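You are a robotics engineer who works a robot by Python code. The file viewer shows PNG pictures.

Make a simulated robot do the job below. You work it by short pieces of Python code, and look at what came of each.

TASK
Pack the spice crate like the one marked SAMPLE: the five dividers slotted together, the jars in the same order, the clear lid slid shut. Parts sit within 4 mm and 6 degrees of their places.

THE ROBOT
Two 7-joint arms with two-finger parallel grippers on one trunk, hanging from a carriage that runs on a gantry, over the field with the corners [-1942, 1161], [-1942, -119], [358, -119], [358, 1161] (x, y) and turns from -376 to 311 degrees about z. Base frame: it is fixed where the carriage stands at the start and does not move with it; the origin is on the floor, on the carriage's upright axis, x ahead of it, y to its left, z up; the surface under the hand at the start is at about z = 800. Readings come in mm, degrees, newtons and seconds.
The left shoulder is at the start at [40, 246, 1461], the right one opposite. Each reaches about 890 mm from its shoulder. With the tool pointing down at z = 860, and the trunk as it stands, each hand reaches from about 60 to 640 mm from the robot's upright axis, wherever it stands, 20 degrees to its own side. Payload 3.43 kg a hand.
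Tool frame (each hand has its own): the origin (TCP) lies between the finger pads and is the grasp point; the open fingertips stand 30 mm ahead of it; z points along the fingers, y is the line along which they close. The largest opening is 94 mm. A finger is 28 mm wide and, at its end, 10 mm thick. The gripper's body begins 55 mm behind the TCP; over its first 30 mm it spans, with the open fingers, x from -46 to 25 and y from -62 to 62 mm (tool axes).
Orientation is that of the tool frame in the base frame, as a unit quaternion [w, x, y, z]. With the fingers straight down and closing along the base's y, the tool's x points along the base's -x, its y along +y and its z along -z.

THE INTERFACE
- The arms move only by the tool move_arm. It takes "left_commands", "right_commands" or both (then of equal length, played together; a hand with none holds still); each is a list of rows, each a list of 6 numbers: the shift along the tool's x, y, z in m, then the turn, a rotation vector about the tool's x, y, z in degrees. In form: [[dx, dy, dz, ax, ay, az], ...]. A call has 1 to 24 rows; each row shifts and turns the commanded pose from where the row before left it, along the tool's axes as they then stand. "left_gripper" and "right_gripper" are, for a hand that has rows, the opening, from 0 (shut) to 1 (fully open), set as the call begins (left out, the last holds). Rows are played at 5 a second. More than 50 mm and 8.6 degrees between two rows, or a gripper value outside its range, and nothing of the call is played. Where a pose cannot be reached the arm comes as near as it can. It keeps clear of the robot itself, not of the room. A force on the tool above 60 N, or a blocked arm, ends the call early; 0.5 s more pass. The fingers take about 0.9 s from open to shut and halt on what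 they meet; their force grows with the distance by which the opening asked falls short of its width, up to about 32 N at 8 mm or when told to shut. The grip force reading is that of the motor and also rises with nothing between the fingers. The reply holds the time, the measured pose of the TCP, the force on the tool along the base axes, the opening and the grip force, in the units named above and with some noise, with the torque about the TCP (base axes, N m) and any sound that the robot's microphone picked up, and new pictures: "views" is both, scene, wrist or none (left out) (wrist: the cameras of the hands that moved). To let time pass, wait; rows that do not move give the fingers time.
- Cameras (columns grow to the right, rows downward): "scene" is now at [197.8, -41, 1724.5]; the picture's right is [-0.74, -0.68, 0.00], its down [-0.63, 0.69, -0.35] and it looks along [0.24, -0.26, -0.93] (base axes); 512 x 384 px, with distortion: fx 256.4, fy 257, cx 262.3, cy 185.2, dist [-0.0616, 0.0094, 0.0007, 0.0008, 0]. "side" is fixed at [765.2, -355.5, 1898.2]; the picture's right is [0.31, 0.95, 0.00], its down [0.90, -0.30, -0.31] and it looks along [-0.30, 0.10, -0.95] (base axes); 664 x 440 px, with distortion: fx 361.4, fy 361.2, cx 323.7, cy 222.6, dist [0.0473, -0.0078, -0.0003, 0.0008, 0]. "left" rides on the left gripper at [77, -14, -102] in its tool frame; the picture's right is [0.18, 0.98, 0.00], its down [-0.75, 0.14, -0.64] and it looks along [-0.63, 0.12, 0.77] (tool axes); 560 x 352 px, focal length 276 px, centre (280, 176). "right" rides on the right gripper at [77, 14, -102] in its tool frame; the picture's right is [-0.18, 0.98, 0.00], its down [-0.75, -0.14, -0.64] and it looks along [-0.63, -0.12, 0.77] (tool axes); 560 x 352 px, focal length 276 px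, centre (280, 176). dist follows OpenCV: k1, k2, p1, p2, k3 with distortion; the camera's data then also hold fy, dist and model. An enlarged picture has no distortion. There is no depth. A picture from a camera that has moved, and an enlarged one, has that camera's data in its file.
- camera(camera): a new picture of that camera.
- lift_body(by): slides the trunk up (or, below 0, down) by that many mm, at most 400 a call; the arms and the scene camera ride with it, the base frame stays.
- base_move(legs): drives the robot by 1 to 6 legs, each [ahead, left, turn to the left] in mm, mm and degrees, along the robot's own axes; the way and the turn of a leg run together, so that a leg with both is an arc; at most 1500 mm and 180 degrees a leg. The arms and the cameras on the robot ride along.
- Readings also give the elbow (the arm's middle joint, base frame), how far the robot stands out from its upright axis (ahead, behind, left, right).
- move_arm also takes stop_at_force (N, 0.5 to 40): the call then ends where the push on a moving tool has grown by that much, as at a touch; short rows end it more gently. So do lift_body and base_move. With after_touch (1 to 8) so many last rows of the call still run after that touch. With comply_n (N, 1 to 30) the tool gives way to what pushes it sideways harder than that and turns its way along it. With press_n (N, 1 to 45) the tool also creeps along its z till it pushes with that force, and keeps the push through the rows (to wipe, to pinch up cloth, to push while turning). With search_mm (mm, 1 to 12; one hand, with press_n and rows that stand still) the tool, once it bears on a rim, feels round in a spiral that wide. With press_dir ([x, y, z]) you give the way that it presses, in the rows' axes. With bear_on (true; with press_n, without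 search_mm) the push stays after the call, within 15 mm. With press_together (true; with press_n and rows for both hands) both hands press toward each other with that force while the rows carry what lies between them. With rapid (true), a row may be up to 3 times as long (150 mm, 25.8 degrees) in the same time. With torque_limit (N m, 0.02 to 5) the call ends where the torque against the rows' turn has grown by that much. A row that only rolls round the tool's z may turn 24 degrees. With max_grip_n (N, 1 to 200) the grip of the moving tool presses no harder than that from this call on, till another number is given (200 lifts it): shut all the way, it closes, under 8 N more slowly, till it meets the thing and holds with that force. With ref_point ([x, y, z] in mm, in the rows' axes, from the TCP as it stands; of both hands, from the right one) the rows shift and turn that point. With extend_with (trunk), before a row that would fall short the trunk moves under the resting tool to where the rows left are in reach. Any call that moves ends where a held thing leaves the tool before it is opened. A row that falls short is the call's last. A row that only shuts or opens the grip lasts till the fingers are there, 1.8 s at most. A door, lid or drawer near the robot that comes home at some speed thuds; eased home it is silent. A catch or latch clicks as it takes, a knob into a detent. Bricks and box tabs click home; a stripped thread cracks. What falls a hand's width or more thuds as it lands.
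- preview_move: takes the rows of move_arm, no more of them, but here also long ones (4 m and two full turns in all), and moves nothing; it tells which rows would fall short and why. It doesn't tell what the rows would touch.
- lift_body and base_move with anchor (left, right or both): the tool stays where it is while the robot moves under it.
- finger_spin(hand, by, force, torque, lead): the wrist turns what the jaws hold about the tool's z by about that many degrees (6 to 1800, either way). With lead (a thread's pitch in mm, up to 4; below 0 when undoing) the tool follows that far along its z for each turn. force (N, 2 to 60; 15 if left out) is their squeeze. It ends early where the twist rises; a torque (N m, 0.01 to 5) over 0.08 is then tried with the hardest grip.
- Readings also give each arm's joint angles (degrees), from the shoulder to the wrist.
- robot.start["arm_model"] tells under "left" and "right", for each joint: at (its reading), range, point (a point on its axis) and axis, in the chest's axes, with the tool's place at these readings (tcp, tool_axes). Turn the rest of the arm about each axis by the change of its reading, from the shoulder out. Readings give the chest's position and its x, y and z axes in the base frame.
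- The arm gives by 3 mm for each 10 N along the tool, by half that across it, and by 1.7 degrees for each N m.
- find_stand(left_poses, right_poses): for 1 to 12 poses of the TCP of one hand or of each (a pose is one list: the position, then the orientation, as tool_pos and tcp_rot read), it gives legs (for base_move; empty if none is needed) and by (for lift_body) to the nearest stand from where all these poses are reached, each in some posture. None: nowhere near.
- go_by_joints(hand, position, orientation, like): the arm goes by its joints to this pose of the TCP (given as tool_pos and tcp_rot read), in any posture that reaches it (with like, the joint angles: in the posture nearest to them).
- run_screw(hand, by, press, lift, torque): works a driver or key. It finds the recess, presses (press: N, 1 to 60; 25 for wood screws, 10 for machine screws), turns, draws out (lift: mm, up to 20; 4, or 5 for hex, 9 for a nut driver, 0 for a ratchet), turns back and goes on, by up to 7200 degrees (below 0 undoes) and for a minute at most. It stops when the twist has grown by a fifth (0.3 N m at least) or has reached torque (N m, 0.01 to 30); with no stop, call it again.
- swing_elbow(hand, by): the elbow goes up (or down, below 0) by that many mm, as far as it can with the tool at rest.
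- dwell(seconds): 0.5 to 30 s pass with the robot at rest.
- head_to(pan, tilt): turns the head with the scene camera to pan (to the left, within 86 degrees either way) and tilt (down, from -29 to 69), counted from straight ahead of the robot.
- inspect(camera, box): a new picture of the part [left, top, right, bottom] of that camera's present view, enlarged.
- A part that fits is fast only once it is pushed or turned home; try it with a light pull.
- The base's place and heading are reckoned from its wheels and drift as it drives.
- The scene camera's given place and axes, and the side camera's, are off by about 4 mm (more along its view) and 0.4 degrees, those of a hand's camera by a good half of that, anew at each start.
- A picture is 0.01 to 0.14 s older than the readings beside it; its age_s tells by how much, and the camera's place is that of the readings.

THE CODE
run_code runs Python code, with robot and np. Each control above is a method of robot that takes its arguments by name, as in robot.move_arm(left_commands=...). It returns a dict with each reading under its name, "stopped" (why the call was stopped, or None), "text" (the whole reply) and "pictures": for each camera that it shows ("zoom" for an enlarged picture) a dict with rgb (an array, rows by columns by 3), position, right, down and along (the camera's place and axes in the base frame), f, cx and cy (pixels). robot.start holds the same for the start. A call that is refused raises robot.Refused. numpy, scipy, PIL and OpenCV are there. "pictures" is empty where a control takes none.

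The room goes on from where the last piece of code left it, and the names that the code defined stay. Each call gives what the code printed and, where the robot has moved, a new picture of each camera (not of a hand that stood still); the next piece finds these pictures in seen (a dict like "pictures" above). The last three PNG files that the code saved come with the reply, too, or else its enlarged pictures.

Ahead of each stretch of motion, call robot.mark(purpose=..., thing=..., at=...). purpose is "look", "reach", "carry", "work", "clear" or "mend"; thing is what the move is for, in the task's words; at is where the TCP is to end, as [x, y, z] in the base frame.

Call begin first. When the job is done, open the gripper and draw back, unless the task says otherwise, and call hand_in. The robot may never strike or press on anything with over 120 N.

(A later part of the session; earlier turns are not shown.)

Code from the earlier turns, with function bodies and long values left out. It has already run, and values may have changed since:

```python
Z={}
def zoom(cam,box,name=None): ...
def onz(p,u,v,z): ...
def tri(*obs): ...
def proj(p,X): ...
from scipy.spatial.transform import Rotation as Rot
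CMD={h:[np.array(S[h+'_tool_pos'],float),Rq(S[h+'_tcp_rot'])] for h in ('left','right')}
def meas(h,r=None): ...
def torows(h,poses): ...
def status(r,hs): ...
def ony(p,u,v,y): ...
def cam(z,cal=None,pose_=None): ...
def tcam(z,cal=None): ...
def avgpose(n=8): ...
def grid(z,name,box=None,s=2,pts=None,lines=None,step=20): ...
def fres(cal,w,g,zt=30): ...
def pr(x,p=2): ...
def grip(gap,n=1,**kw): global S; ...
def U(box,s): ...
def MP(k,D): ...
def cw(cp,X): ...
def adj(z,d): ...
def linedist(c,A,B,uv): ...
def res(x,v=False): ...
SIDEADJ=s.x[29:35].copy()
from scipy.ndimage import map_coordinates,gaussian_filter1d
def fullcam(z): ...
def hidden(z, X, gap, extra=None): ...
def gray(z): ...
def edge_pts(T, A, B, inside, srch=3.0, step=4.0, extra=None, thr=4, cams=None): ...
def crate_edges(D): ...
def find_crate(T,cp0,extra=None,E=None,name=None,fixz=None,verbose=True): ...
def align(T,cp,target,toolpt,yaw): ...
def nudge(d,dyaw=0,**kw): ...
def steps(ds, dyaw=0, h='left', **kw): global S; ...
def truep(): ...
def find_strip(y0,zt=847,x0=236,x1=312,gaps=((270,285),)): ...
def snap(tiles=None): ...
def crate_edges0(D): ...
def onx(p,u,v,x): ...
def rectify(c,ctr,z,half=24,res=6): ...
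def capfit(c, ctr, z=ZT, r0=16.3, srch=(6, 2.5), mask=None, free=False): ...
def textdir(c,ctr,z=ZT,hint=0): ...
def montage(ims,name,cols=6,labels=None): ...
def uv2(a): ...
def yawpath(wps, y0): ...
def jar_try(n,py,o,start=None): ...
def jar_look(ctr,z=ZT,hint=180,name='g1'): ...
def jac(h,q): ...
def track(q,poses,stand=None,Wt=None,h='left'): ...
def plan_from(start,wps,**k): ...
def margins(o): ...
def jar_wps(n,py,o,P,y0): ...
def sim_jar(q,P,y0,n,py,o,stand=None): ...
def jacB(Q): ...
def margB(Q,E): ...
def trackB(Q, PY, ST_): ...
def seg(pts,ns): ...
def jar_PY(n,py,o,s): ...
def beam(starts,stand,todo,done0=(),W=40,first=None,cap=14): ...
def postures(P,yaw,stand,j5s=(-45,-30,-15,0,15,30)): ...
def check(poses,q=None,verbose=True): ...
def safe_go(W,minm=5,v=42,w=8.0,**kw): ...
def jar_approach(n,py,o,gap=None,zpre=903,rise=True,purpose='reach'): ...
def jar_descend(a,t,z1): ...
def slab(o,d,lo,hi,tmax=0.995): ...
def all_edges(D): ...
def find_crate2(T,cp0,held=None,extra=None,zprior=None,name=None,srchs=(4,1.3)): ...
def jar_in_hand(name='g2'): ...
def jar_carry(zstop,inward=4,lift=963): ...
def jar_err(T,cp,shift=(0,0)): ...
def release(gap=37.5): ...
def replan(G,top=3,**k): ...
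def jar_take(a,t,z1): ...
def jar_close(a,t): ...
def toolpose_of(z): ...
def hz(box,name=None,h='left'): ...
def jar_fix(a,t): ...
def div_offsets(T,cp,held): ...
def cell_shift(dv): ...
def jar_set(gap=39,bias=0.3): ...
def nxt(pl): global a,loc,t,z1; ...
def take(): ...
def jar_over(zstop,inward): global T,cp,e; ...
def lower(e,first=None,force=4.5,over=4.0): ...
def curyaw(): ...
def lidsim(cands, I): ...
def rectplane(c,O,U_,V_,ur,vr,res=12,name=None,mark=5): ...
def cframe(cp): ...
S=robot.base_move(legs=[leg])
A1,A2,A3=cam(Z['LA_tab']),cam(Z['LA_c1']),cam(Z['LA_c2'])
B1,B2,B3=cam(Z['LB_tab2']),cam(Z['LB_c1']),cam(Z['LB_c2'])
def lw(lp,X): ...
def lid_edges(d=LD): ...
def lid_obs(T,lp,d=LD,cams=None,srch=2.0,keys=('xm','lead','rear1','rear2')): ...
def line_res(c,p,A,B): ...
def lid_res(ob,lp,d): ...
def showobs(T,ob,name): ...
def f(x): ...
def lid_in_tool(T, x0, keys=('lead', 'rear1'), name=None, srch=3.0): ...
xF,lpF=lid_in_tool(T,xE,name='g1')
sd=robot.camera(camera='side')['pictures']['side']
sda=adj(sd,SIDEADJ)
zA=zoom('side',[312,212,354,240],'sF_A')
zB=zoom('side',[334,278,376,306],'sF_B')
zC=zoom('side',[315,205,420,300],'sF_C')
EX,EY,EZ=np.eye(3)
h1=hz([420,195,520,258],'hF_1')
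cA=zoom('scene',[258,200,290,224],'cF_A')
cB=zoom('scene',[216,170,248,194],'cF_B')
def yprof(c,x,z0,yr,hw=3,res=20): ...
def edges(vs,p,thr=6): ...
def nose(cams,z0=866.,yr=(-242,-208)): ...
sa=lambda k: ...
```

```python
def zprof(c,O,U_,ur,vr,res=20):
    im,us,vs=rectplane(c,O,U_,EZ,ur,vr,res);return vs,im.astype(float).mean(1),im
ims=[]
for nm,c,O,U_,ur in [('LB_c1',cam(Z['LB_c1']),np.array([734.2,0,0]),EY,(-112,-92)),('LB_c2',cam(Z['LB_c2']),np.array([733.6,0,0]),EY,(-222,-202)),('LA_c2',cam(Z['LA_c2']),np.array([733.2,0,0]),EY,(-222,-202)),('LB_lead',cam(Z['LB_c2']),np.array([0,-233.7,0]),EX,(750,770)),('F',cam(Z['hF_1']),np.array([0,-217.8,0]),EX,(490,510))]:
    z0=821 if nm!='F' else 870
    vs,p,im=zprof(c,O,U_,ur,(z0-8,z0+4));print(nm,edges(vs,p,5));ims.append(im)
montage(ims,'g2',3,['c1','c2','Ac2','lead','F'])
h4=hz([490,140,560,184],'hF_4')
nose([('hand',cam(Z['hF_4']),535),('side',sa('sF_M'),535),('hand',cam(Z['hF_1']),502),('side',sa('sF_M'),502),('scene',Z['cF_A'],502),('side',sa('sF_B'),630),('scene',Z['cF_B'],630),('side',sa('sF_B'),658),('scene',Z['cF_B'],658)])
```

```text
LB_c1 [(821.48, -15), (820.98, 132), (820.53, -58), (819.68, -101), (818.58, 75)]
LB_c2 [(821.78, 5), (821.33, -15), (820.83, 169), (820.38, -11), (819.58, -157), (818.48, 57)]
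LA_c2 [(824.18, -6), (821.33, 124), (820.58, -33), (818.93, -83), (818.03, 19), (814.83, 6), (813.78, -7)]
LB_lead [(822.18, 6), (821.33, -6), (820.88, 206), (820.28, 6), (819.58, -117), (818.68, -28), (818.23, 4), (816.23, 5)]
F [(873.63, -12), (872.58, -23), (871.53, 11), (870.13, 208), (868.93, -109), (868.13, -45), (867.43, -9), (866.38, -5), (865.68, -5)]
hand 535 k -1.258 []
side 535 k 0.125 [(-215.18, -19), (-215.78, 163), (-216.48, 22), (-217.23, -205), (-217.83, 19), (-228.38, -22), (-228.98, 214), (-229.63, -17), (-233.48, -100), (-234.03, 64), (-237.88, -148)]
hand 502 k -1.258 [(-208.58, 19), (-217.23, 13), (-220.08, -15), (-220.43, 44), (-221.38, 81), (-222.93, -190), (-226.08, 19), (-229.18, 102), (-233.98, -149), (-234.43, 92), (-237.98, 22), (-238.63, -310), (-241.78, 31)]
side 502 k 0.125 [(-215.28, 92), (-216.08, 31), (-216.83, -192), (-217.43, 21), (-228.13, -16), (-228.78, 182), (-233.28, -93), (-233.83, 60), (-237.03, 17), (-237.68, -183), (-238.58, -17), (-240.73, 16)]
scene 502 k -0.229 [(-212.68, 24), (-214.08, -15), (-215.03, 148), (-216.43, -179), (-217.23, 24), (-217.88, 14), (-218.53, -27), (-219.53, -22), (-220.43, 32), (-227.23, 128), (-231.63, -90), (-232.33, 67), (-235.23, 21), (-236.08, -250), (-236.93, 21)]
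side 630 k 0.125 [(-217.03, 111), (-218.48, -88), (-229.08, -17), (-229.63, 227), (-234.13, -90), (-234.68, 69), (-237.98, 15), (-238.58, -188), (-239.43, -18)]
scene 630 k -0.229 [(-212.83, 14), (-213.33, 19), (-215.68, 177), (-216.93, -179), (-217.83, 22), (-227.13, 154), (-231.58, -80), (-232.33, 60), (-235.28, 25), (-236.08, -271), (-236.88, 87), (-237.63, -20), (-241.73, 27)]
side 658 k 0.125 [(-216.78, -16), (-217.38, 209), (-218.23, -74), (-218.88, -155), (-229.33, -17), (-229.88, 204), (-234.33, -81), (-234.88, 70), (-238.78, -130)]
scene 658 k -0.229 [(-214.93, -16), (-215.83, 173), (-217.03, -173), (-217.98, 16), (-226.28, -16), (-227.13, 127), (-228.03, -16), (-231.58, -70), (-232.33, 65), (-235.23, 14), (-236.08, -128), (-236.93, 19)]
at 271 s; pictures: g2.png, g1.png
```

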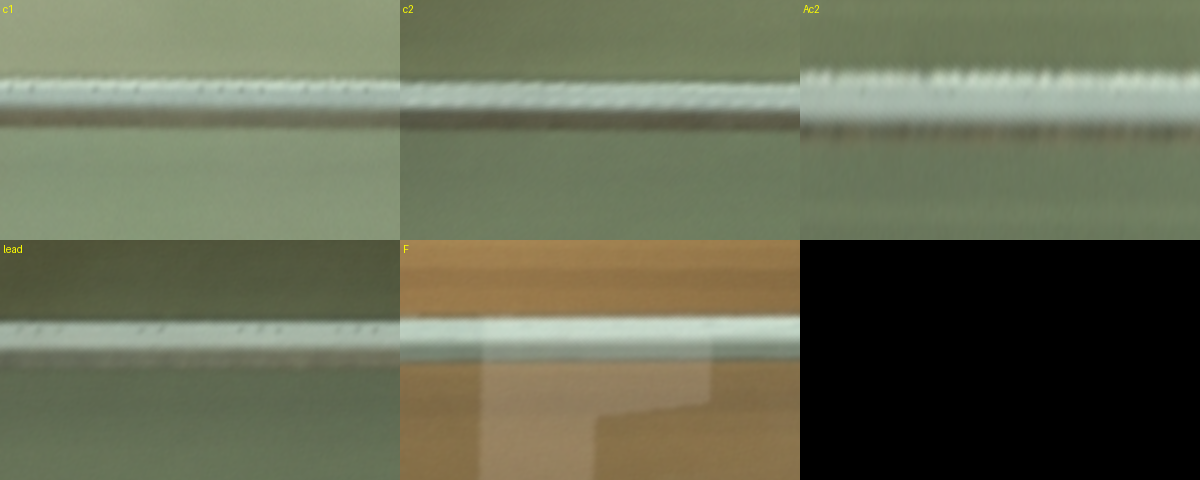

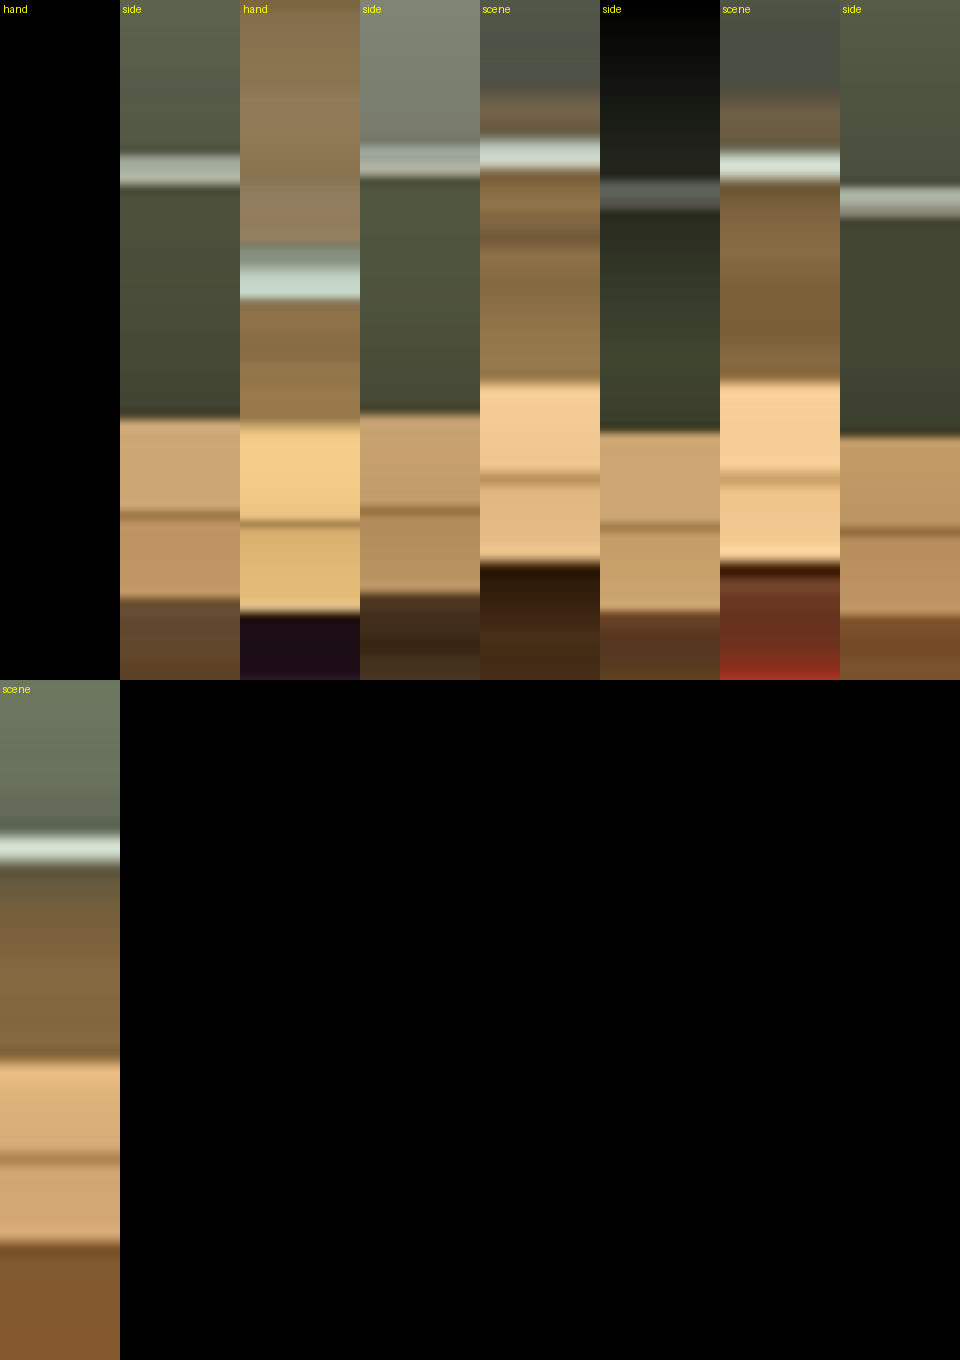

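```python
TA=Z['T_LA'];print([z['box'] for z in TA])
grid(TA[2],'g1',(0,60,200,220),5)
grid(TA[1],'g2',(200,200,360,320),6)
grid(Z['T_LB'][4],'g3',(280,170,400,270),8)
```

```text
[[0, 0, 210, 132], [175, 0, 385, 132], [350, 0, 560, 132], [0, 100, 210, 232], [175, 100, 385, 232], [350, 100, 560, 232]]
at 271 s; pictures: g1.png, g2.png, g3.png
```

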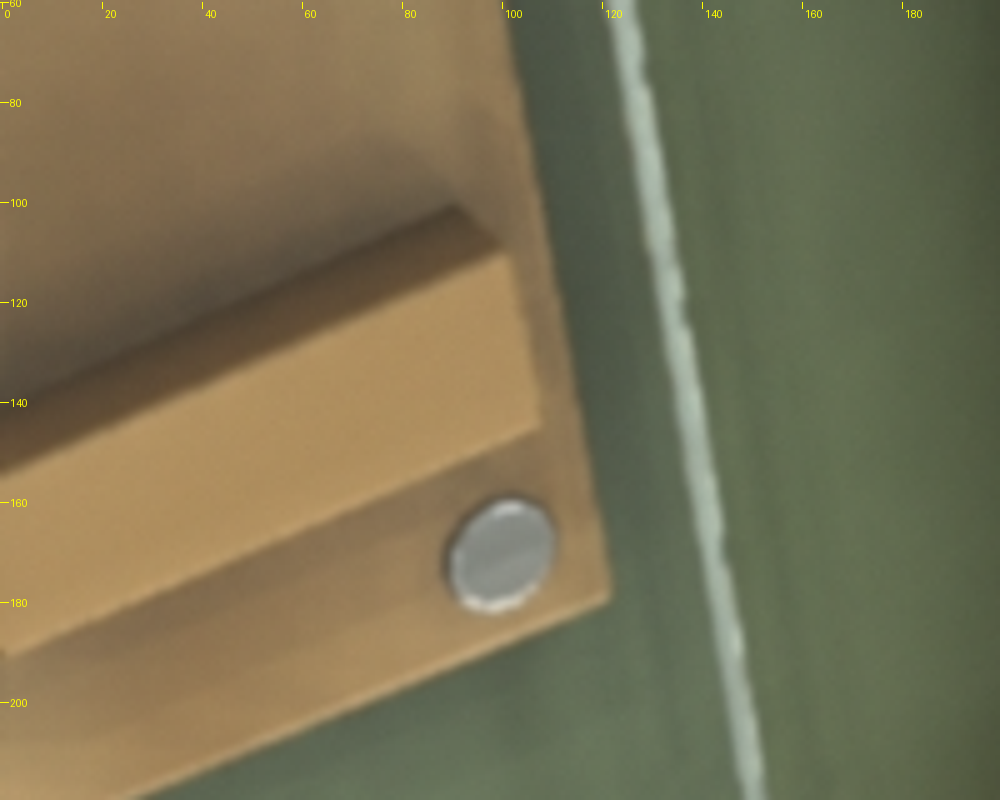

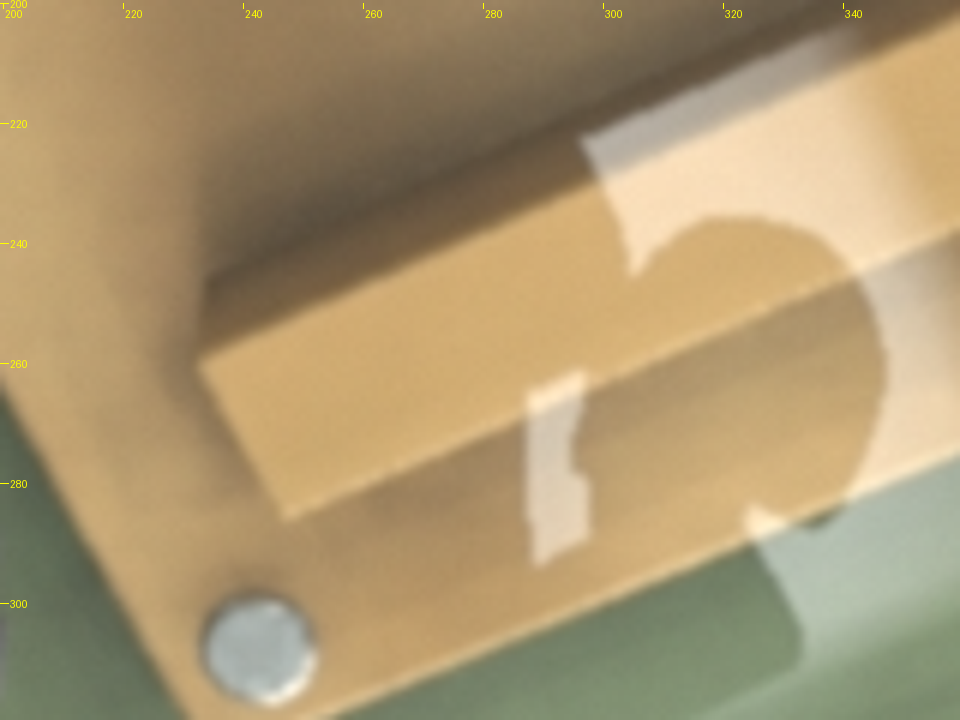

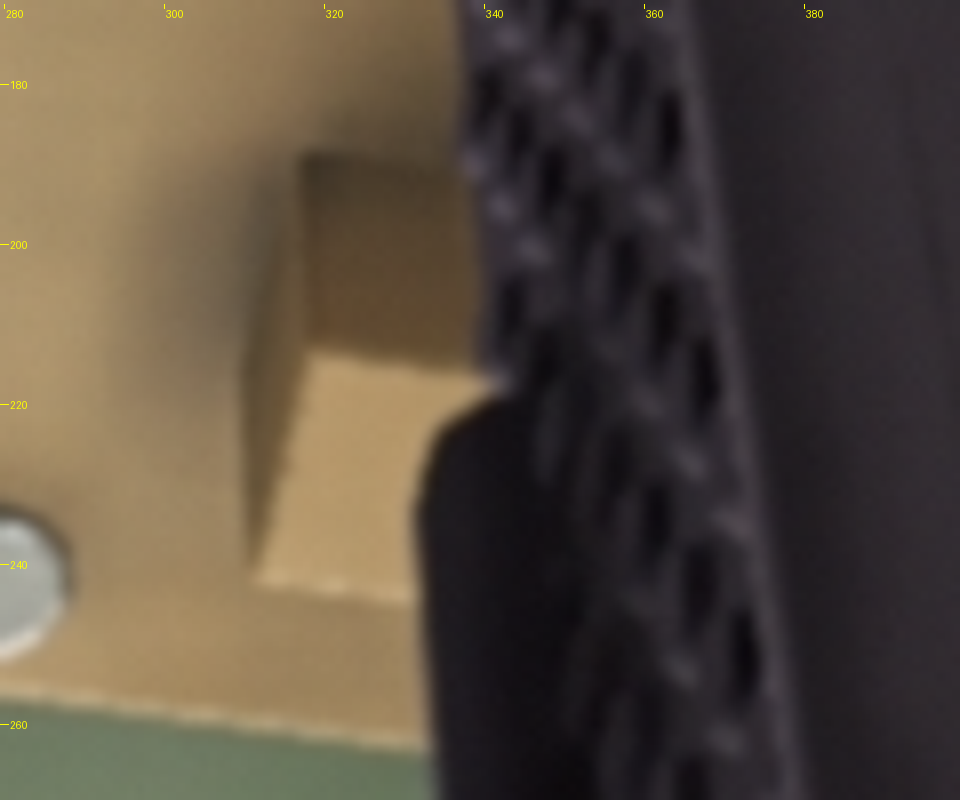

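```python
a2,a1,b4=cam(TA[2]),cam(TA[1]),cam(Z['T_LB'][4])
for nm,a,pa,b,pb in [('rail--',a2,(107.6,145),B3,(386,69)),('rail-+',a1,(246.8,286.3),b4,(311,243)),('rail++',a1,(232,260),b4,(318,213.3)),('railfoot',a1,(234,245),b4,(316.8,188)),('base2',a2,(122,179.5),B3,(307,103)),('ch1',A3,(315,212),B3,(278,279)),('ch2',A3,(341,182),B3,(317,269))]:
    X,r=tri((a,*pa),(b,*pb));print(nm,X.round(1),np.round(r,2))
# mouth seen from the head camera, on the crate's front plane
c=Z['cF_B'];print(onz(c,270,158,877.7),onz(Z['cF_A'],264,206,877.7),c['position'])
yb=onz(c,270,158,877.7)[1];ya=onz(Z['cF_A'],264,206,877.7)[1]
xa=onz(Z['cF_A'],264,206,877.7)[0];xb=onz(c,270,158,877.7)[0]
rectplane(c,np.array([0,yb,0]),EX,EZ,(xb-22,xb+4),(855,882),24,'g1');
rectplane(Z['cF_A'],np.array([0,ya,0]),EX,EZ,(xa-4,xa+22),(855,882),24,'g2');
grid(Z['hF_3'],'g3',None,2)
```

```text
rail-- [ 771.2 -224.5  818.9] [0.5 0.5]
rail-+ [ 770.5 -104.5  817.5] [0.1 0.1]
rail++ [ 781.9 -104.1  817. ] [0.2 0.2]
railfoot [ 782.2 -104.4  805.1] [0.1 0.1]
base2 [ 751.9 -229.9  806.1] [0.4 0.4]
ch1 [ 733.6 -229.1  821.3] [0.4 0.4]
ch2 [ 736.5 -233.5  821. ] [0.1 0.1]
[ 672.1 -227.2  877.7] [ 456.1 -227.3  877.7] [ 327.6   -0.7 1833.4]
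at 271 s; pictures: g1.png, g2.png, g3.png
```

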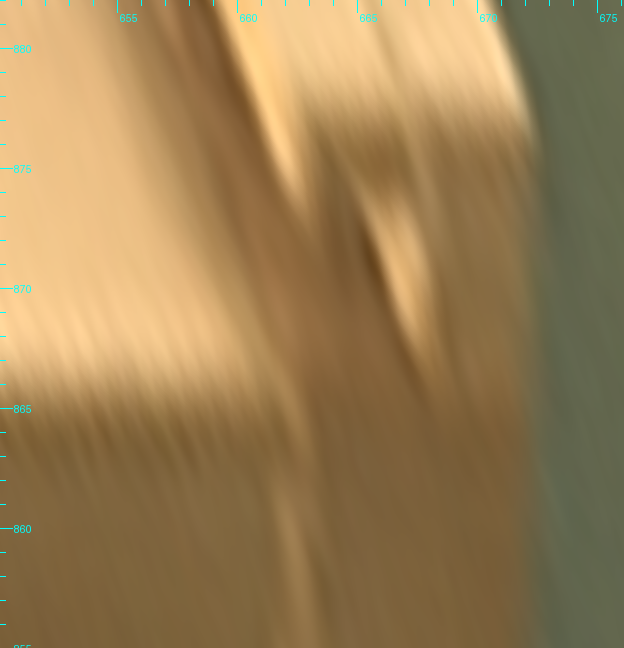

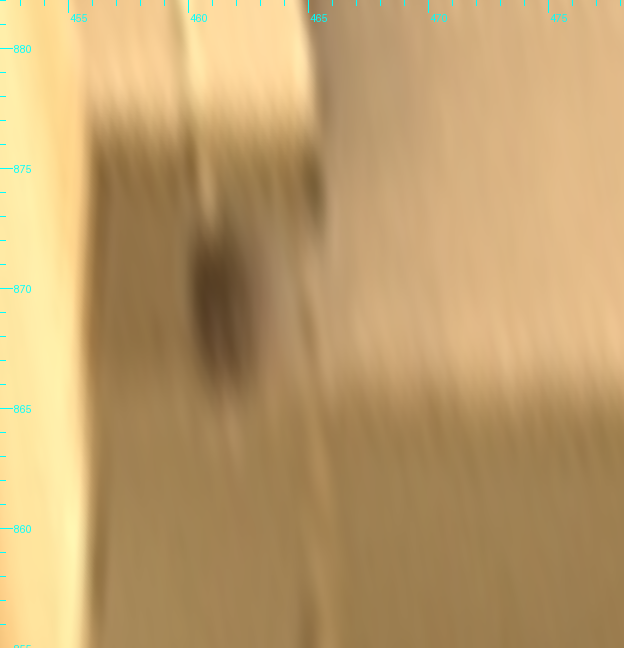

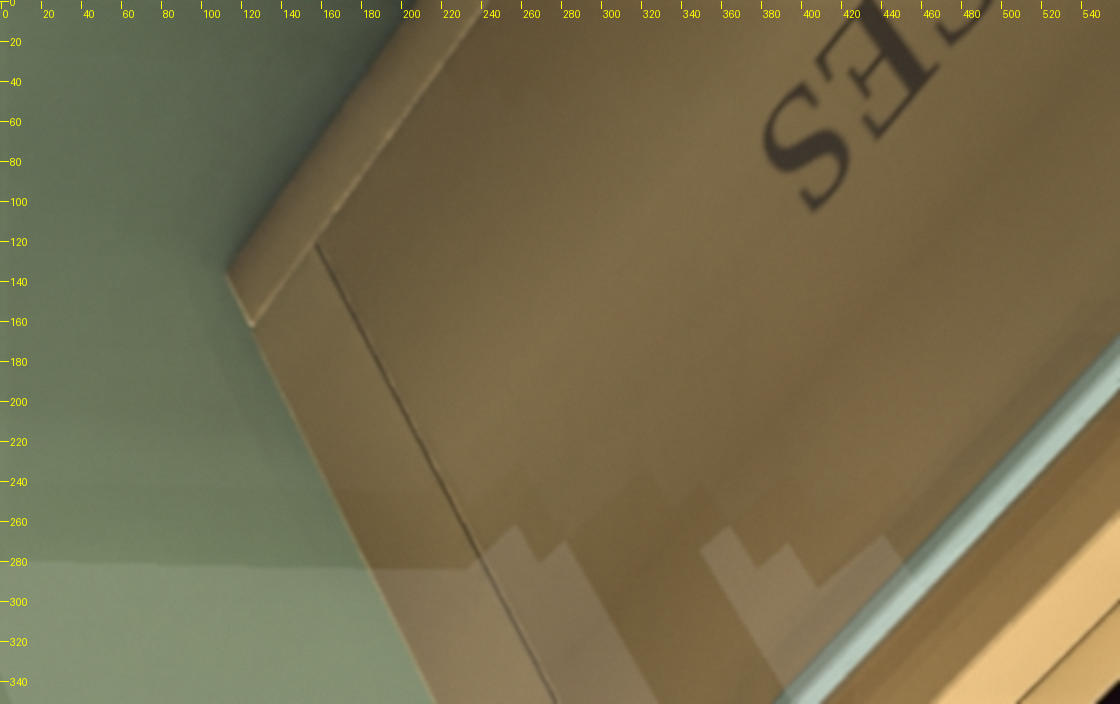

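```python
def peak(vs,p,v0,w,sign=1,ch=None):
    # middle of a thin bright (sign 1) or dark (-1) line near v0
    g=p.mean(1) if ch is None else p[:,ch];d=gaussian_filter1d(g,2,order=1)*sign;m=np.where(abs(vs-v0)<w)[0]
    def sub(j): return vs[j]+(vs[1]-vs[0])*.5*(d[j-1]-d[j+1])/(d[j-1]-2*d[j]+d[j+1])
    return sub(m[np.argmax(d[m])]),sub(m[np.argmin(d[m])])
ch=cam(Z['T_LF'][5]);out=[]
for x in range(480,556,8):
    vs,p=yprof(ch,x,866.,(-242,-208));a=peak(vs,p,-222.6,1.0,ch=2)[1];b=np.mean(peak(vs,p,-234.2,1.0,-1));e=peak(vs,p,-238.6,1)[1]
    vs,p=yprof(sa('sF_M') if x>495 else sa('sF_A'),x,866.,(-242,-208));a2_=np.mean(peak(vs,p,-215.6-(x-480)*.0145,1.5,ch=2));b2=np.mean(peak(vs,p,-233.3-(x-480)*.0075,1,-1))
    print(x,'hand rim %.2f seam %.2f inner %.2f | side %.2f %.2f | h %.2f'%(a,b,e,a2_,b2,((a2_-b2)-(a+.75-b))/1.35))
def xprof(c,y,z0,xr,hw=3,res=20):
    im,us,vs=rectplane(c,np.array([0,0,z0]),EY,EX,(y-hw,y+hw),xr,res);return vs,im.astype(float).mean(1)
for nm,c,xr in [('sideA',sa('sF_A'),(450,474)),('sceneA',Z['cF_A'],(450,474)),('sideB',sa('sF_B'),(657,680)),('sceneB',Z['cF_B'],(657,680))]:
    for y,z0 in ((-195,870.),(-205,870.),(-234,877.7),(-244,877.7),(-254,877.7)):
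        vs,p=xprof(c,y,z0,xr);print(nm,y,edges(vs,p,30))
```

```text
code146:4: RuntimeWarning: invalid value encountered in scalar divide
  def sub(j): return vs[j]+(vs[1]-vs[0])*.5*(d[j-1]-d[j+1])/(d[j-1]-2*d[j]+d[j+1])
480 hand rim nan seam nan inner nan | side -215.61 -233.28 | h nan
488 hand rim nan seam nan inner nan | side -215.72 -233.31 | h nan
496 hand rim nan seam nan inner nan | side -215.97 -233.50 | h nan
504 hand rim -222.87 seam -234.20 inner -238.64 | side -216.08 -233.56 | h 4.00
512 hand rim -222.90 seam -234.50 inner -238.59 | side -216.19 -233.71 | h 3.83
520 hand rim -222.95 seam -233.54 inner -238.74 | side -216.31 -233.77 | h 4.54
528 hand rim -223.01 seam -234.26 inner -238.69 | side -216.42 -233.73 | h 3.94
536 hand rim -223.07 seam -234.30 inner -238.62 | side -216.51 -233.78 | h 3.91
544 hand rim -223.14 seam -234.34 inner -238.72 | side -216.62 -233.84 | h 3.91
552 hand rim -223.21 seam -234.36 inner -238.81 | side -216.73 -233.91 | h 3.92
sideA -195 [(464.17, 67), (463.32, 102), (462.82, -226)]
sideA -205 [(464.02, 70), (463.57, -34), (463.17, 93), (462.67, -226)]
sideA -234 [(472.82, -46), (471.42, -29), (470.87, 40), (470.27, -31), (469.57, 56), (467.87, 147), (463.32, 54), (462.82, -143), (462.32, 95), (458.52, 30), (457.97, -163)]
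sideA -244 [(469.77, 55), (467.57, 104), (463.22, 49), (462.72, -94), (462.27, 93), (457.92, -179)]
sideA -254 [(469.67, 51), (467.52, 103), (463.12, 50), (462.67, -83), (462.17, 100), (458.37, 30), (457.82, -193)]
sceneA -195 [(461.67, 119), (460.92, 141), (460.07, -293)]
sceneA -205 [(461.62, 149), (460.82, 126), (460.02, -313), (459.27, 32)]
sceneA -234 [(466.07, -34), (465.27, 258), (460.22, -78), (459.62, 57), (455.62, 38)]
sceneA -244 [(466.07, -30), (465.22, 223), (460.27, -45), (459.72, 65), (453.92, -31)]
sceneA -254 [(472.07, -65), (469.32, -73), (468.27, 79), (466.17, -82), (465.22, 201), (460.27, -34), (459.72, 73), (453.87, -28)]
sideB -195 [(670.13, 96), (669.33, 89), (668.63, -216)]
sideB -205 [(670.03, 102), (669.23, 96), (668.48, -229)]
sideB -234 [(674.78, 143), (670.28, -118), (669.78, 106), (664.98, -184), (664.43, 50)]
sideB -244 [(674.73, 130), (670.23, -148), (669.73, 113), (665.43, 73), (664.93, -255)]
sideB -254 [(674.68, 135), (670.18, -137), (669.68, 110), (665.38, 71), (664.88, -278), (664.33, 30)]
sceneB -195 [(666.78, 123), (665.43, -203)]
sceneB -205 [(666.73, 145), (665.33, -181)]
sceneB -234 [(672.08, 174), (667.58, -79), (666.88, 56), (661.98, -46), (660.03, -124), (658.83, 56)]
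sceneB -244 [(671.98, 159), (667.43, -79), (666.78, 67), (662.83, 35), (662.08, -59), (659.93, -144), (658.53, 121)]
sceneB -254 [(672.03, 171), (667.53, -89), (666.88, 68), (661.98, -34), (659.93, -135), (658.53, 99)]
at 271 s; pictures: none, as the robot has not moved
```

```python
def mouth(show=True):
    zA=adj(zoom('side',[312,212,354,240]),SIDEADJ);zB=adj(zoom('side',[334,278,376,306]),SIDEADJ);zM=adj(zoom('side',[318,228,372,264]),SIDEADJ)
    cA=zoom('scene',[258,200,290,224]);cB=zoom('scene',[216,170,248,194]);h1=hz([420,195,520,258]);h2=hz([470,150,560,207])
    M=dict(zA=zA,zB=zB,zM=zM,cA=cA,cB=cB,h1=cam(h1),h2=cam(h2),pose=h1['pose'])
    if show:
        ims=[rectplane(c,np.array([0,0,870.]),EX,EY,xr,(-245,-205),12)[0] for c,xr in ((zA,(450,490)),(zB,(640,680)))]
        montage(ims,'g2',2);grid(h1,'g3',None,1.5)
    return M
def report(M):
    for nm,x in [('h1',482),('h1',505),('h2',535),('zA',482),('zM',505),('zM',535),('zB',650),('cA',482),('cB',650)]:
        vs,p=yprof(M[nm],x,866.,(-242,-208));print(nm,x,edges(vs,p,35))
    for nm,xr in [('zA',(450,474)),('cA',(450,474)),('zB',(657,680)),('cB',(657,680))]:
        for y,z0 in ((-195,870.),(-210,870.),(-240,877.7)):
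            vs,p=xprof(M[nm],y,z0,xr);print(nm,y,edges(vs,p,45))
    P,R=M['pose'];print('pose',P.round(2),Rot.from_matrix(R@np.diag([1,-1,-1.])).as_rotvec(degrees=True).round(2))
def stepsR(ds,rv=(0,0,0),**kw):
    global S
    P,R=CMD['left'];R2=Rot.from_rotvec(rv,degrees=True).as_matrix()@R;poses=[]
    for d in ds: P=P+np.array(d,float);poses.append((P,R2))
    S=robot.move_arm(left_commands=torows('left',poses),**kw);CMD['left']=list(poses[-1])
    if S['stopped']: CMD['left']=[meas('left')[0],R2]
    status(S,['left']);return S
robot.mark(purpose='work',thing='clear lid',at=[564,-236,903])
stepsR([[0,-4,0.3],[0,-3,0]],rv=(0,-0.15,0),stop_at_force=3)
M=mouth();report(M)
```

```text
t 271.5 stopped: None
  left P [566.3 -74.7 903.1] yaw 0.11 err [ 1.8  1.3 -0.2] [-0.23  0.04  0.26] F [-0.2, 0.4, -1.2] T [0.06, -0.02, 0.02] gap 11.2 grip 31.7 q [-17, 3, 2, 89, -9, -71, -87]
h1 482 [(-208.33, 38), (-208.78, 38), (-229.33, 62), (-230.13, -68), (-231.38, 90), (-232.88, -69), (-233.43, 33), (-234.13, -119), (-234.58, 61), (-238.73, -223)]
h1 505 [(-229.63, 98), (-230.23, -109), (-231.38, 84), (-233.03, -69), (-233.58, 36), (-234.23, -137), (-234.68, 80), (-238.88, -296)]
h2 535 [(-229.68, 89), (-230.43, -116), (-230.78, 34), (-231.68, 93), (-233.18, -62), (-233.73, 52), (-234.48, -184), (-234.88, 113), (-238.98, -177)]
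zA 482 [(-222.93, 79), (-224.53, -156), (-228.48, 120), (-233.03, -88), (-233.58, 52), (-237.38, -139)]
zM 505 [(-223.18, 95), (-224.73, -210), (-228.83, 170), (-233.28, -87), (-233.83, 59), (-237.68, -173)]
zM 535 [(-223.33, 174), (-224.83, -223), (-229.03, 206), (-233.48, -99), (-234.03, 62), (-237.88, -136)]
zB 650 [(-223.78, 224), (-224.63, -59), (-225.23, -186), (-229.83, 219), (-234.28, -89), (-234.83, 66), (-238.73, -149)]
cA 482 [(-223.58, 120), (-225.03, -141), (-227.28, 104), (-231.63, -98), (-232.33, 65), (-236.13, -240), (-238.18, 40)]
cB 650 [(-223.18, 162), (-224.48, -175), (-227.18, 146), (-231.63, -82), (-232.33, 62), (-236.13, -190)]
zA -195 [(465.72, 64), (464.87, 95), (464.32, -224)]
zA -210 [(465.62, 69), (464.72, 91), (464.22, -236)]
zA -240 [(469.82, 59), (467.67, 118), (463.27, 49), (462.77, -106), (462.27, 91), (457.92, -175)]
cA -195 [(463.47, 127), (462.82, 135), (461.87, -297)]
cA -210 [(463.57, 156), (462.77, 129), (461.92, -334)]
cA -240 [(465.27, 264), (460.22, -56), (459.67, 65)]
zB -195 [(671.68, 94), (670.88, 91), (670.18, -226)]
zB -210 [(671.68, 112), (670.88, 99), (670.13, -241)]
zB -240 [(674.73, 129), (670.23, -142), (669.78, 109), (665.43, 65), (664.93, -280), (664.43, 86)]
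cB -195 [(669.23, 125), (667.78, -200)]
cB -210 [(669.33, 132), (667.83, -210)]
cB -240 [(672.08, 169), (667.53, -100), (666.88, 71), (662.03, -56), (659.93, -128), (658.68, 99)]
pose [566.4 -75.7 903.4] [-0.2 -0.3 -0. ]
at 272 s; pictures: scene, left, side, g2.png, g3.png
```

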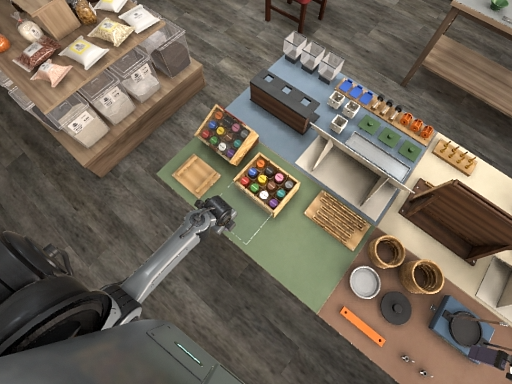

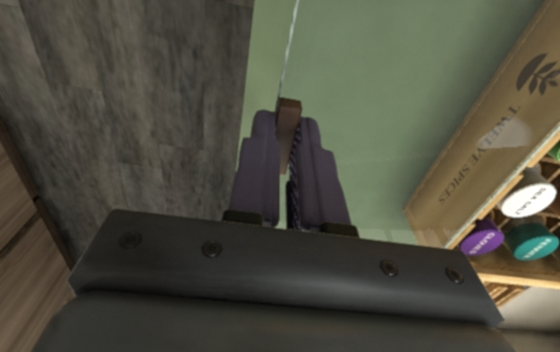

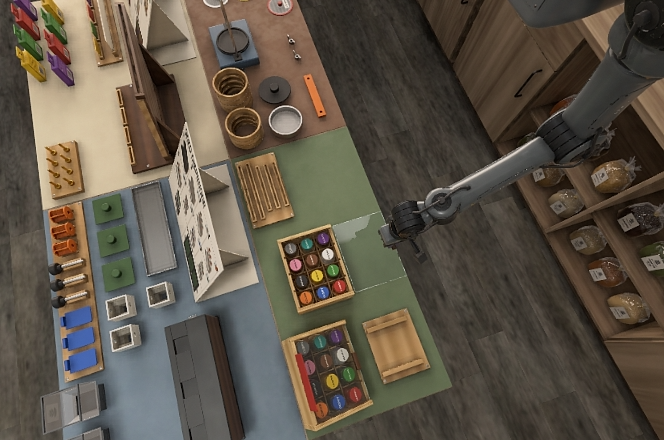

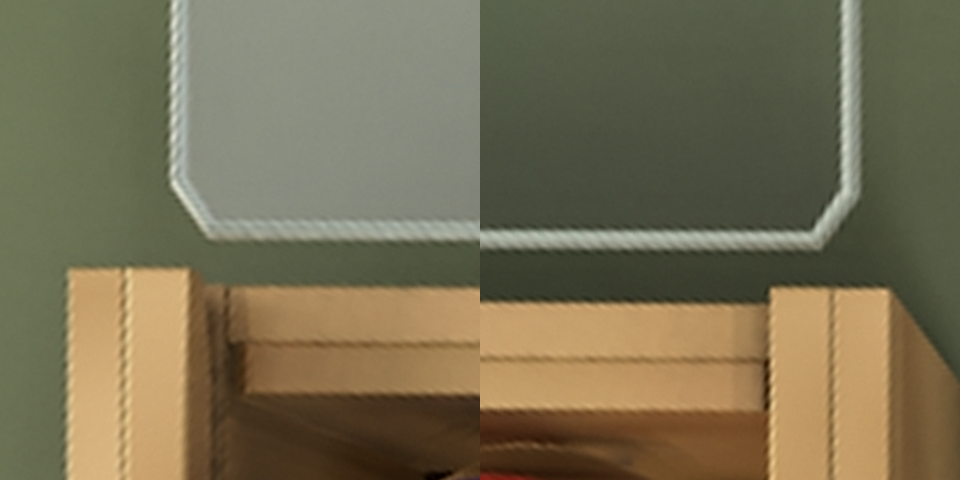

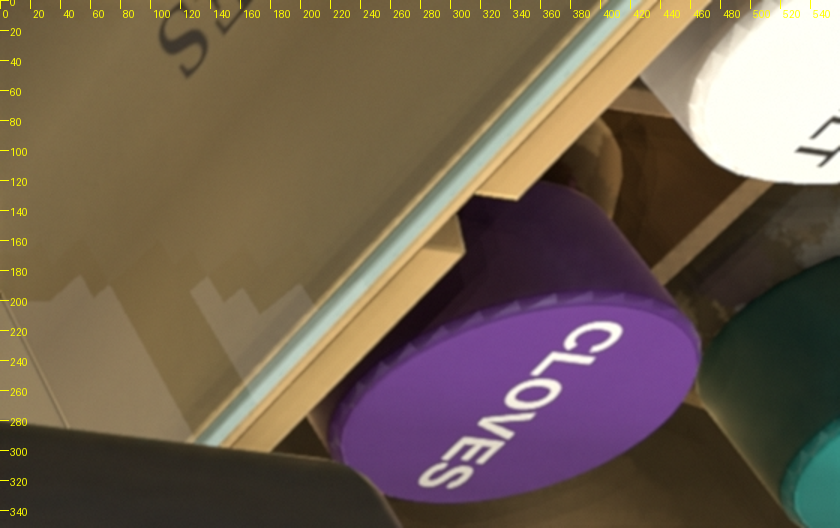

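```python
stepsR([[-1.5,-2,-0.8],[0,-3,0],[0,-3,0],[0,-4,0],[-.05,-5,0],[-.05,-5,0],[0,-5,0]],stop_at_force=3)
M=mouth(False)
zC=zoom('side',[300,210,400,300],'sG_C');grid(zC,'g1',None,1.6)
ims=[rectplane(M[c],np.array([0,0,877.7]),EX,EY,xr,(-265,-205),10)[0] for c,xr in (('zA',(450,490)),('zB',(640,680)))]
montage(ims,'g2',2)
T=snap();xG,lpG=lid_in_tool(T,xF,name='g3')
print(M['pose'][0])
```

```text
t 273.4 stopped: None
  left P [ 563.3 -102.4  901.4] yaw 0.23 err [ 0.4  0.6 -1.1] [-0.12  0.04  0.38] F [0.7, -0.3, -1.4] T [0.09, 0.02, -0.01] gap 11.2 grip 31.5 q [-13, 3, 0, 85, -9, -72, -86]
lid in hand: y -0.37 sag 0.26 yaw 0.14 roll 0.03 n 37 rms 0.49  world [ 564.  -102.5  869.     0.3    0.2   -0.3]
[ 563.7 -102.1  901.6]
at 273 s; pictures: scene, left, side, g1.png, g2.png, g3.png
```

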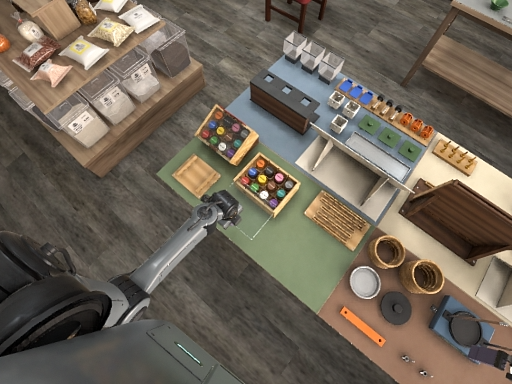

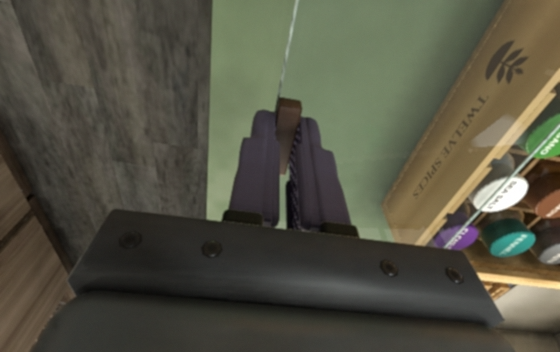

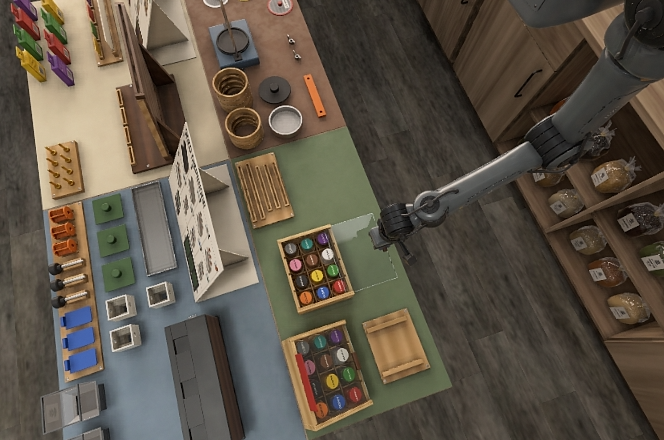

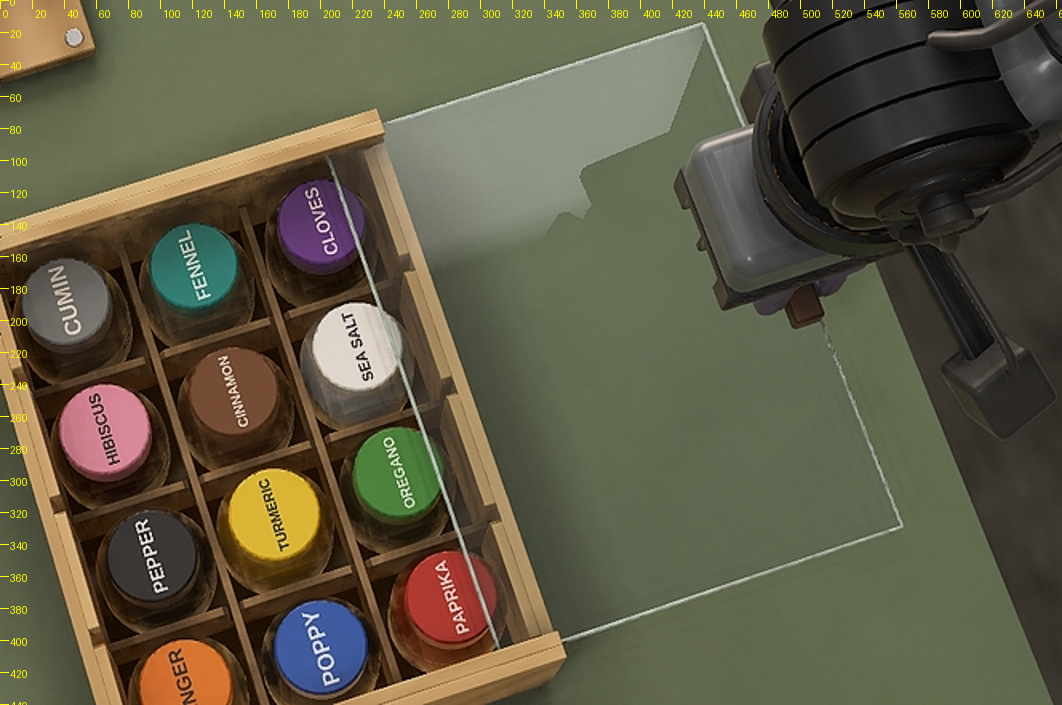

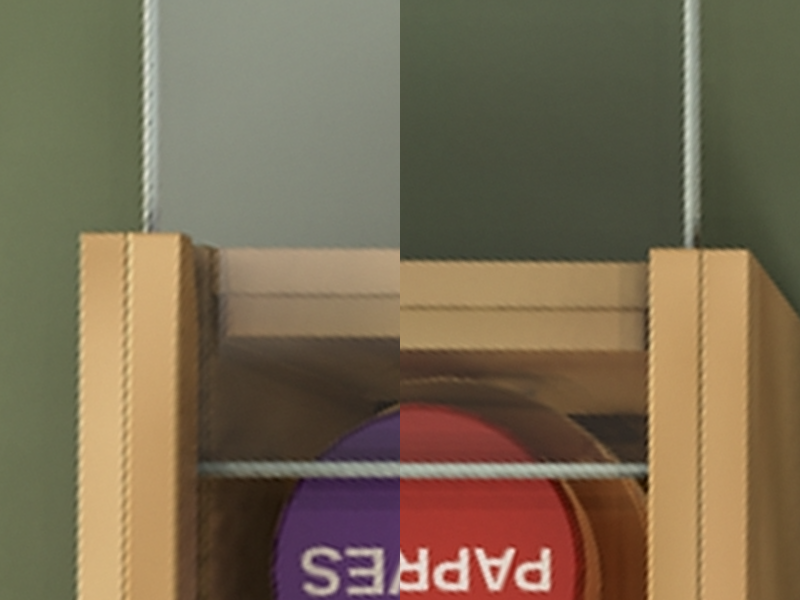

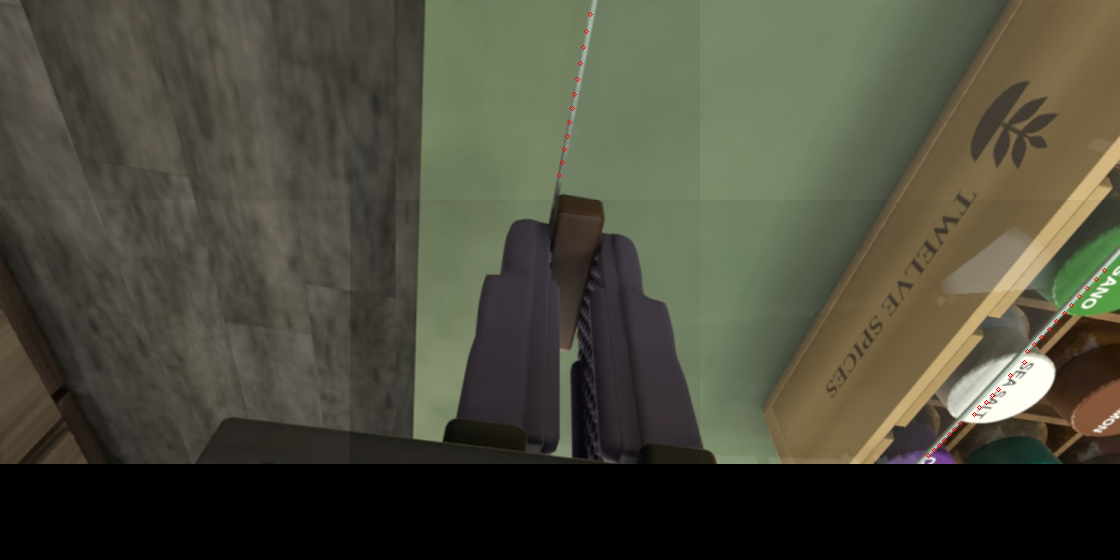

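```python
ds=[[0.5,-8,0.3],[0.4,-10,0.2]]+[[-0.047,-10,0]]*10+[[-.03,-6,0],[0,-4,0],[0,-2.5,0],[0,-2,0],[0,-2,0],[0,-2,0],[0,-2,0]]
print(np.sum(ds,0));print(check([(CMD['left'][0]+p,CMD['left'][1]) for p in np.cumsum(ds,0)]))
stepsR(ds,rv=(0,0,-0.35),stop_at_force=4)
print(S['text'])
zC=zoom('side',[265,222,370,316],'sH_C');grid(zC,'g1',None,1.6)
print(truep())
```

```text
[   0.4 -138.5    0.5]
margins {'j1': 54, 'j4': 39, 'j5': 75, 'j6': 35, 'j7': 85, 'el': 17} end q [11, 2, -2, 59, -7, -70, -87]
17.406813558856044
t 280.0 stopped: stopped in row 19 (left hand): the force on the tool changed by as much as was asked; the commanded pose now lies on the row's line, as far along as the tool got
  left P [ 563.1 -235.9  901.2] yaw -0.23 err [0. 0. 0.] [ 0.11 -0.08  0.27] F [1.1, 0.6, -3.9] T [0.13, 0.24, 0.09] gap 11.2 grip 31.8 q [11, 3, -2, 60, -9, -70, -85]
time_s: 280.0
left_tool_pos: [563.1, -235.9, 901.2]
left_tcp_rot: [-0.001, 1.0, -0.002, 0.002]
left_ft_force: [1.1, 0.6, -3.9]
left_torque: [0.13, 0.24, 0.09]
left_finger_gap: 11.2
left_grasp_force: 31.8
left_joint angles: [10.6, 2.8, -2.4, 60.0, -9.0, -70.3, -85.0]
left_elbow: [551.8, 90.3, 1242.9]
right_tool_pos: [-156.3, -178.9, 1257.0]
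right_tcp_rot: [0.001, 0.676, 0.737, 0.0]
right_ft_force: [0.0, -1.0, -0.2]
right_torque: [0.02, 0.02, 0.04]
right_finger_gap: 93.8
right_grasp_force: 0.0
right_joint angles: [-47.5, 94.3, 36.5, 117.6, -78.9, -2.5, 120.3]
right_elbow: [-295.7, 63.9, 1581.3]
left joints allow a turn about the tool's z of: [220.0, -100.0]
trunk travel left (down, up): [-723.0, 58.0]
robot x, y, heading: [275.6, 201.9, -85.0]
stands out: [511.0, 94.0, 352.0, 654.0]
chest position: [278.1, 202.5, 1569.8]
chest axes: [[0.0864, -0.9963, -0.0003], [0.9963, 0.0864, -0.0001], [0.0001, -0.0003, 1.0]]
head pan, tilt: [35.0, 68.8]
stopped in row 19 (left hand): the force on the tool changed by as much as was asked; the commanded pose now lies on the row's line, as far along as the tool got
[ 563.3 -236.6  901.8]
at 280 s; pictures: scene, left, side, g1.png
```

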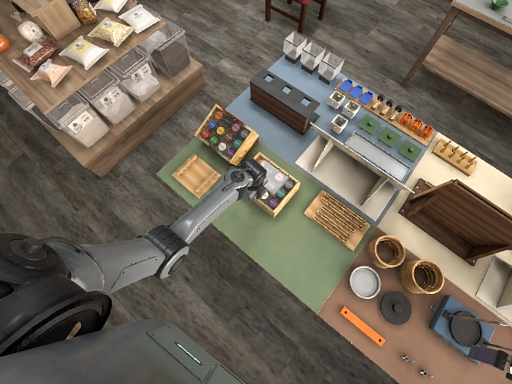

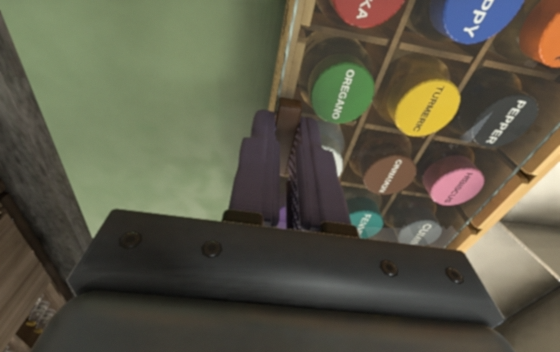

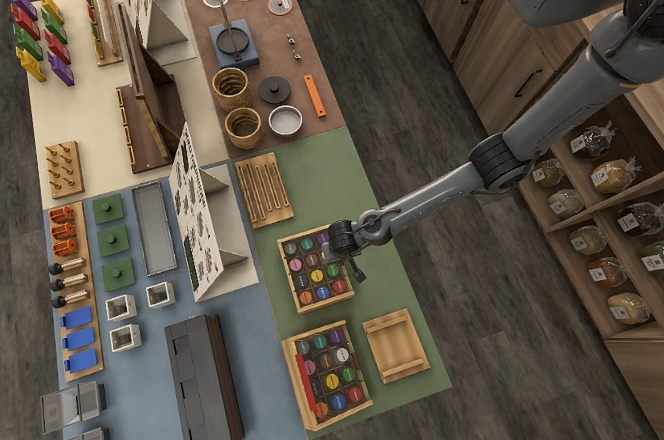

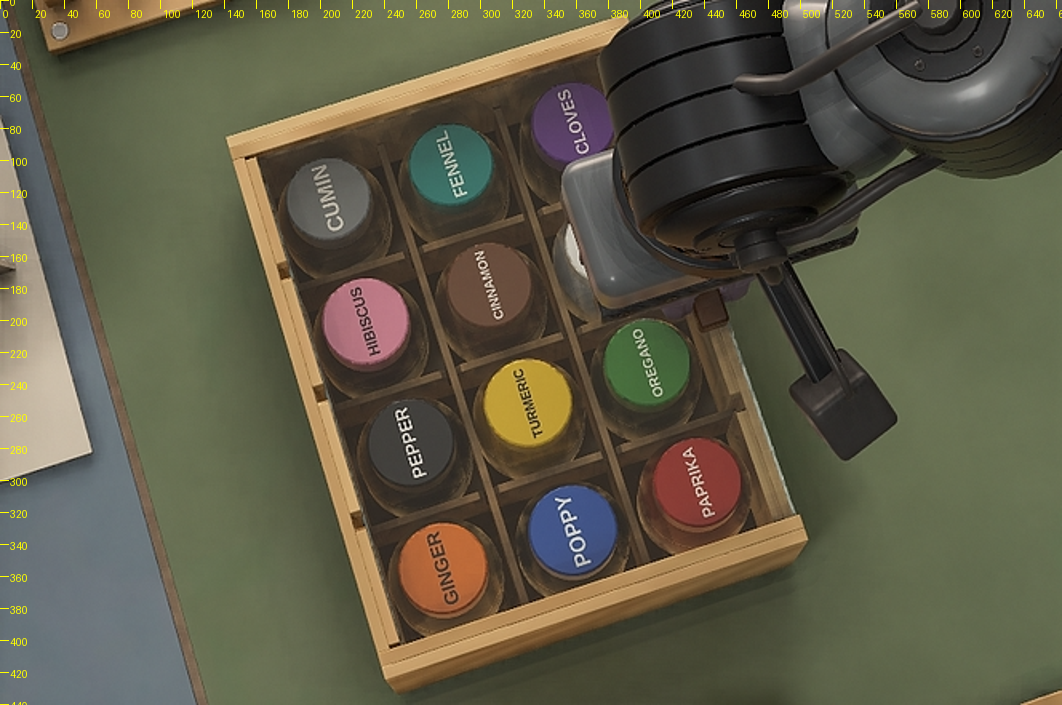

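```python
h1=hz([430,130,560,255],'hH_1');grid(h1,'g1',None,2)
zB=zoom('side',[334,278,376,306],'sH_B');zS=zoom('side',[330,312,372,340],'sH_S');zK=zoom('side',[280,290,322,318],'sH_K');zS2=zoom('side',[350,384,392,412],'sH_S2')
montage([zB['rgb'],zS2['rgb'],zK['rgb'],zS['rgb']],'g2',2,['crate front +x','sample front +x','crate back +x','sample front -x'])
vs,p=yprof(adj(zB,SIDEADJ),650,866.,(-245,-220));print(edges(vs,p,20))
vs,p=yprof(adj(zK,SIDEADJ),655,877.7,(-405,-375));print(edges(vs,p,10))
h2=hz([240,0,340,100],'hH_2');grid(h2,'g3',None,2)
```

```text
[(-229.78, 173), (-230.83, -103), (-232.98, -20), (-234.38, -51), (-234.88, 50), (-238.73, -76), (-241.78, 23)]
[(-382.28, -19), (-383.73, 47), (-384.88, 67), (-385.78, 111), (-389.68, -74), (-390.18, 88), (-390.68, -10), (-394.63, -160), (-395.18, 11)]
at 280 s; pictures: g1.png, g2.png, g3.png
```

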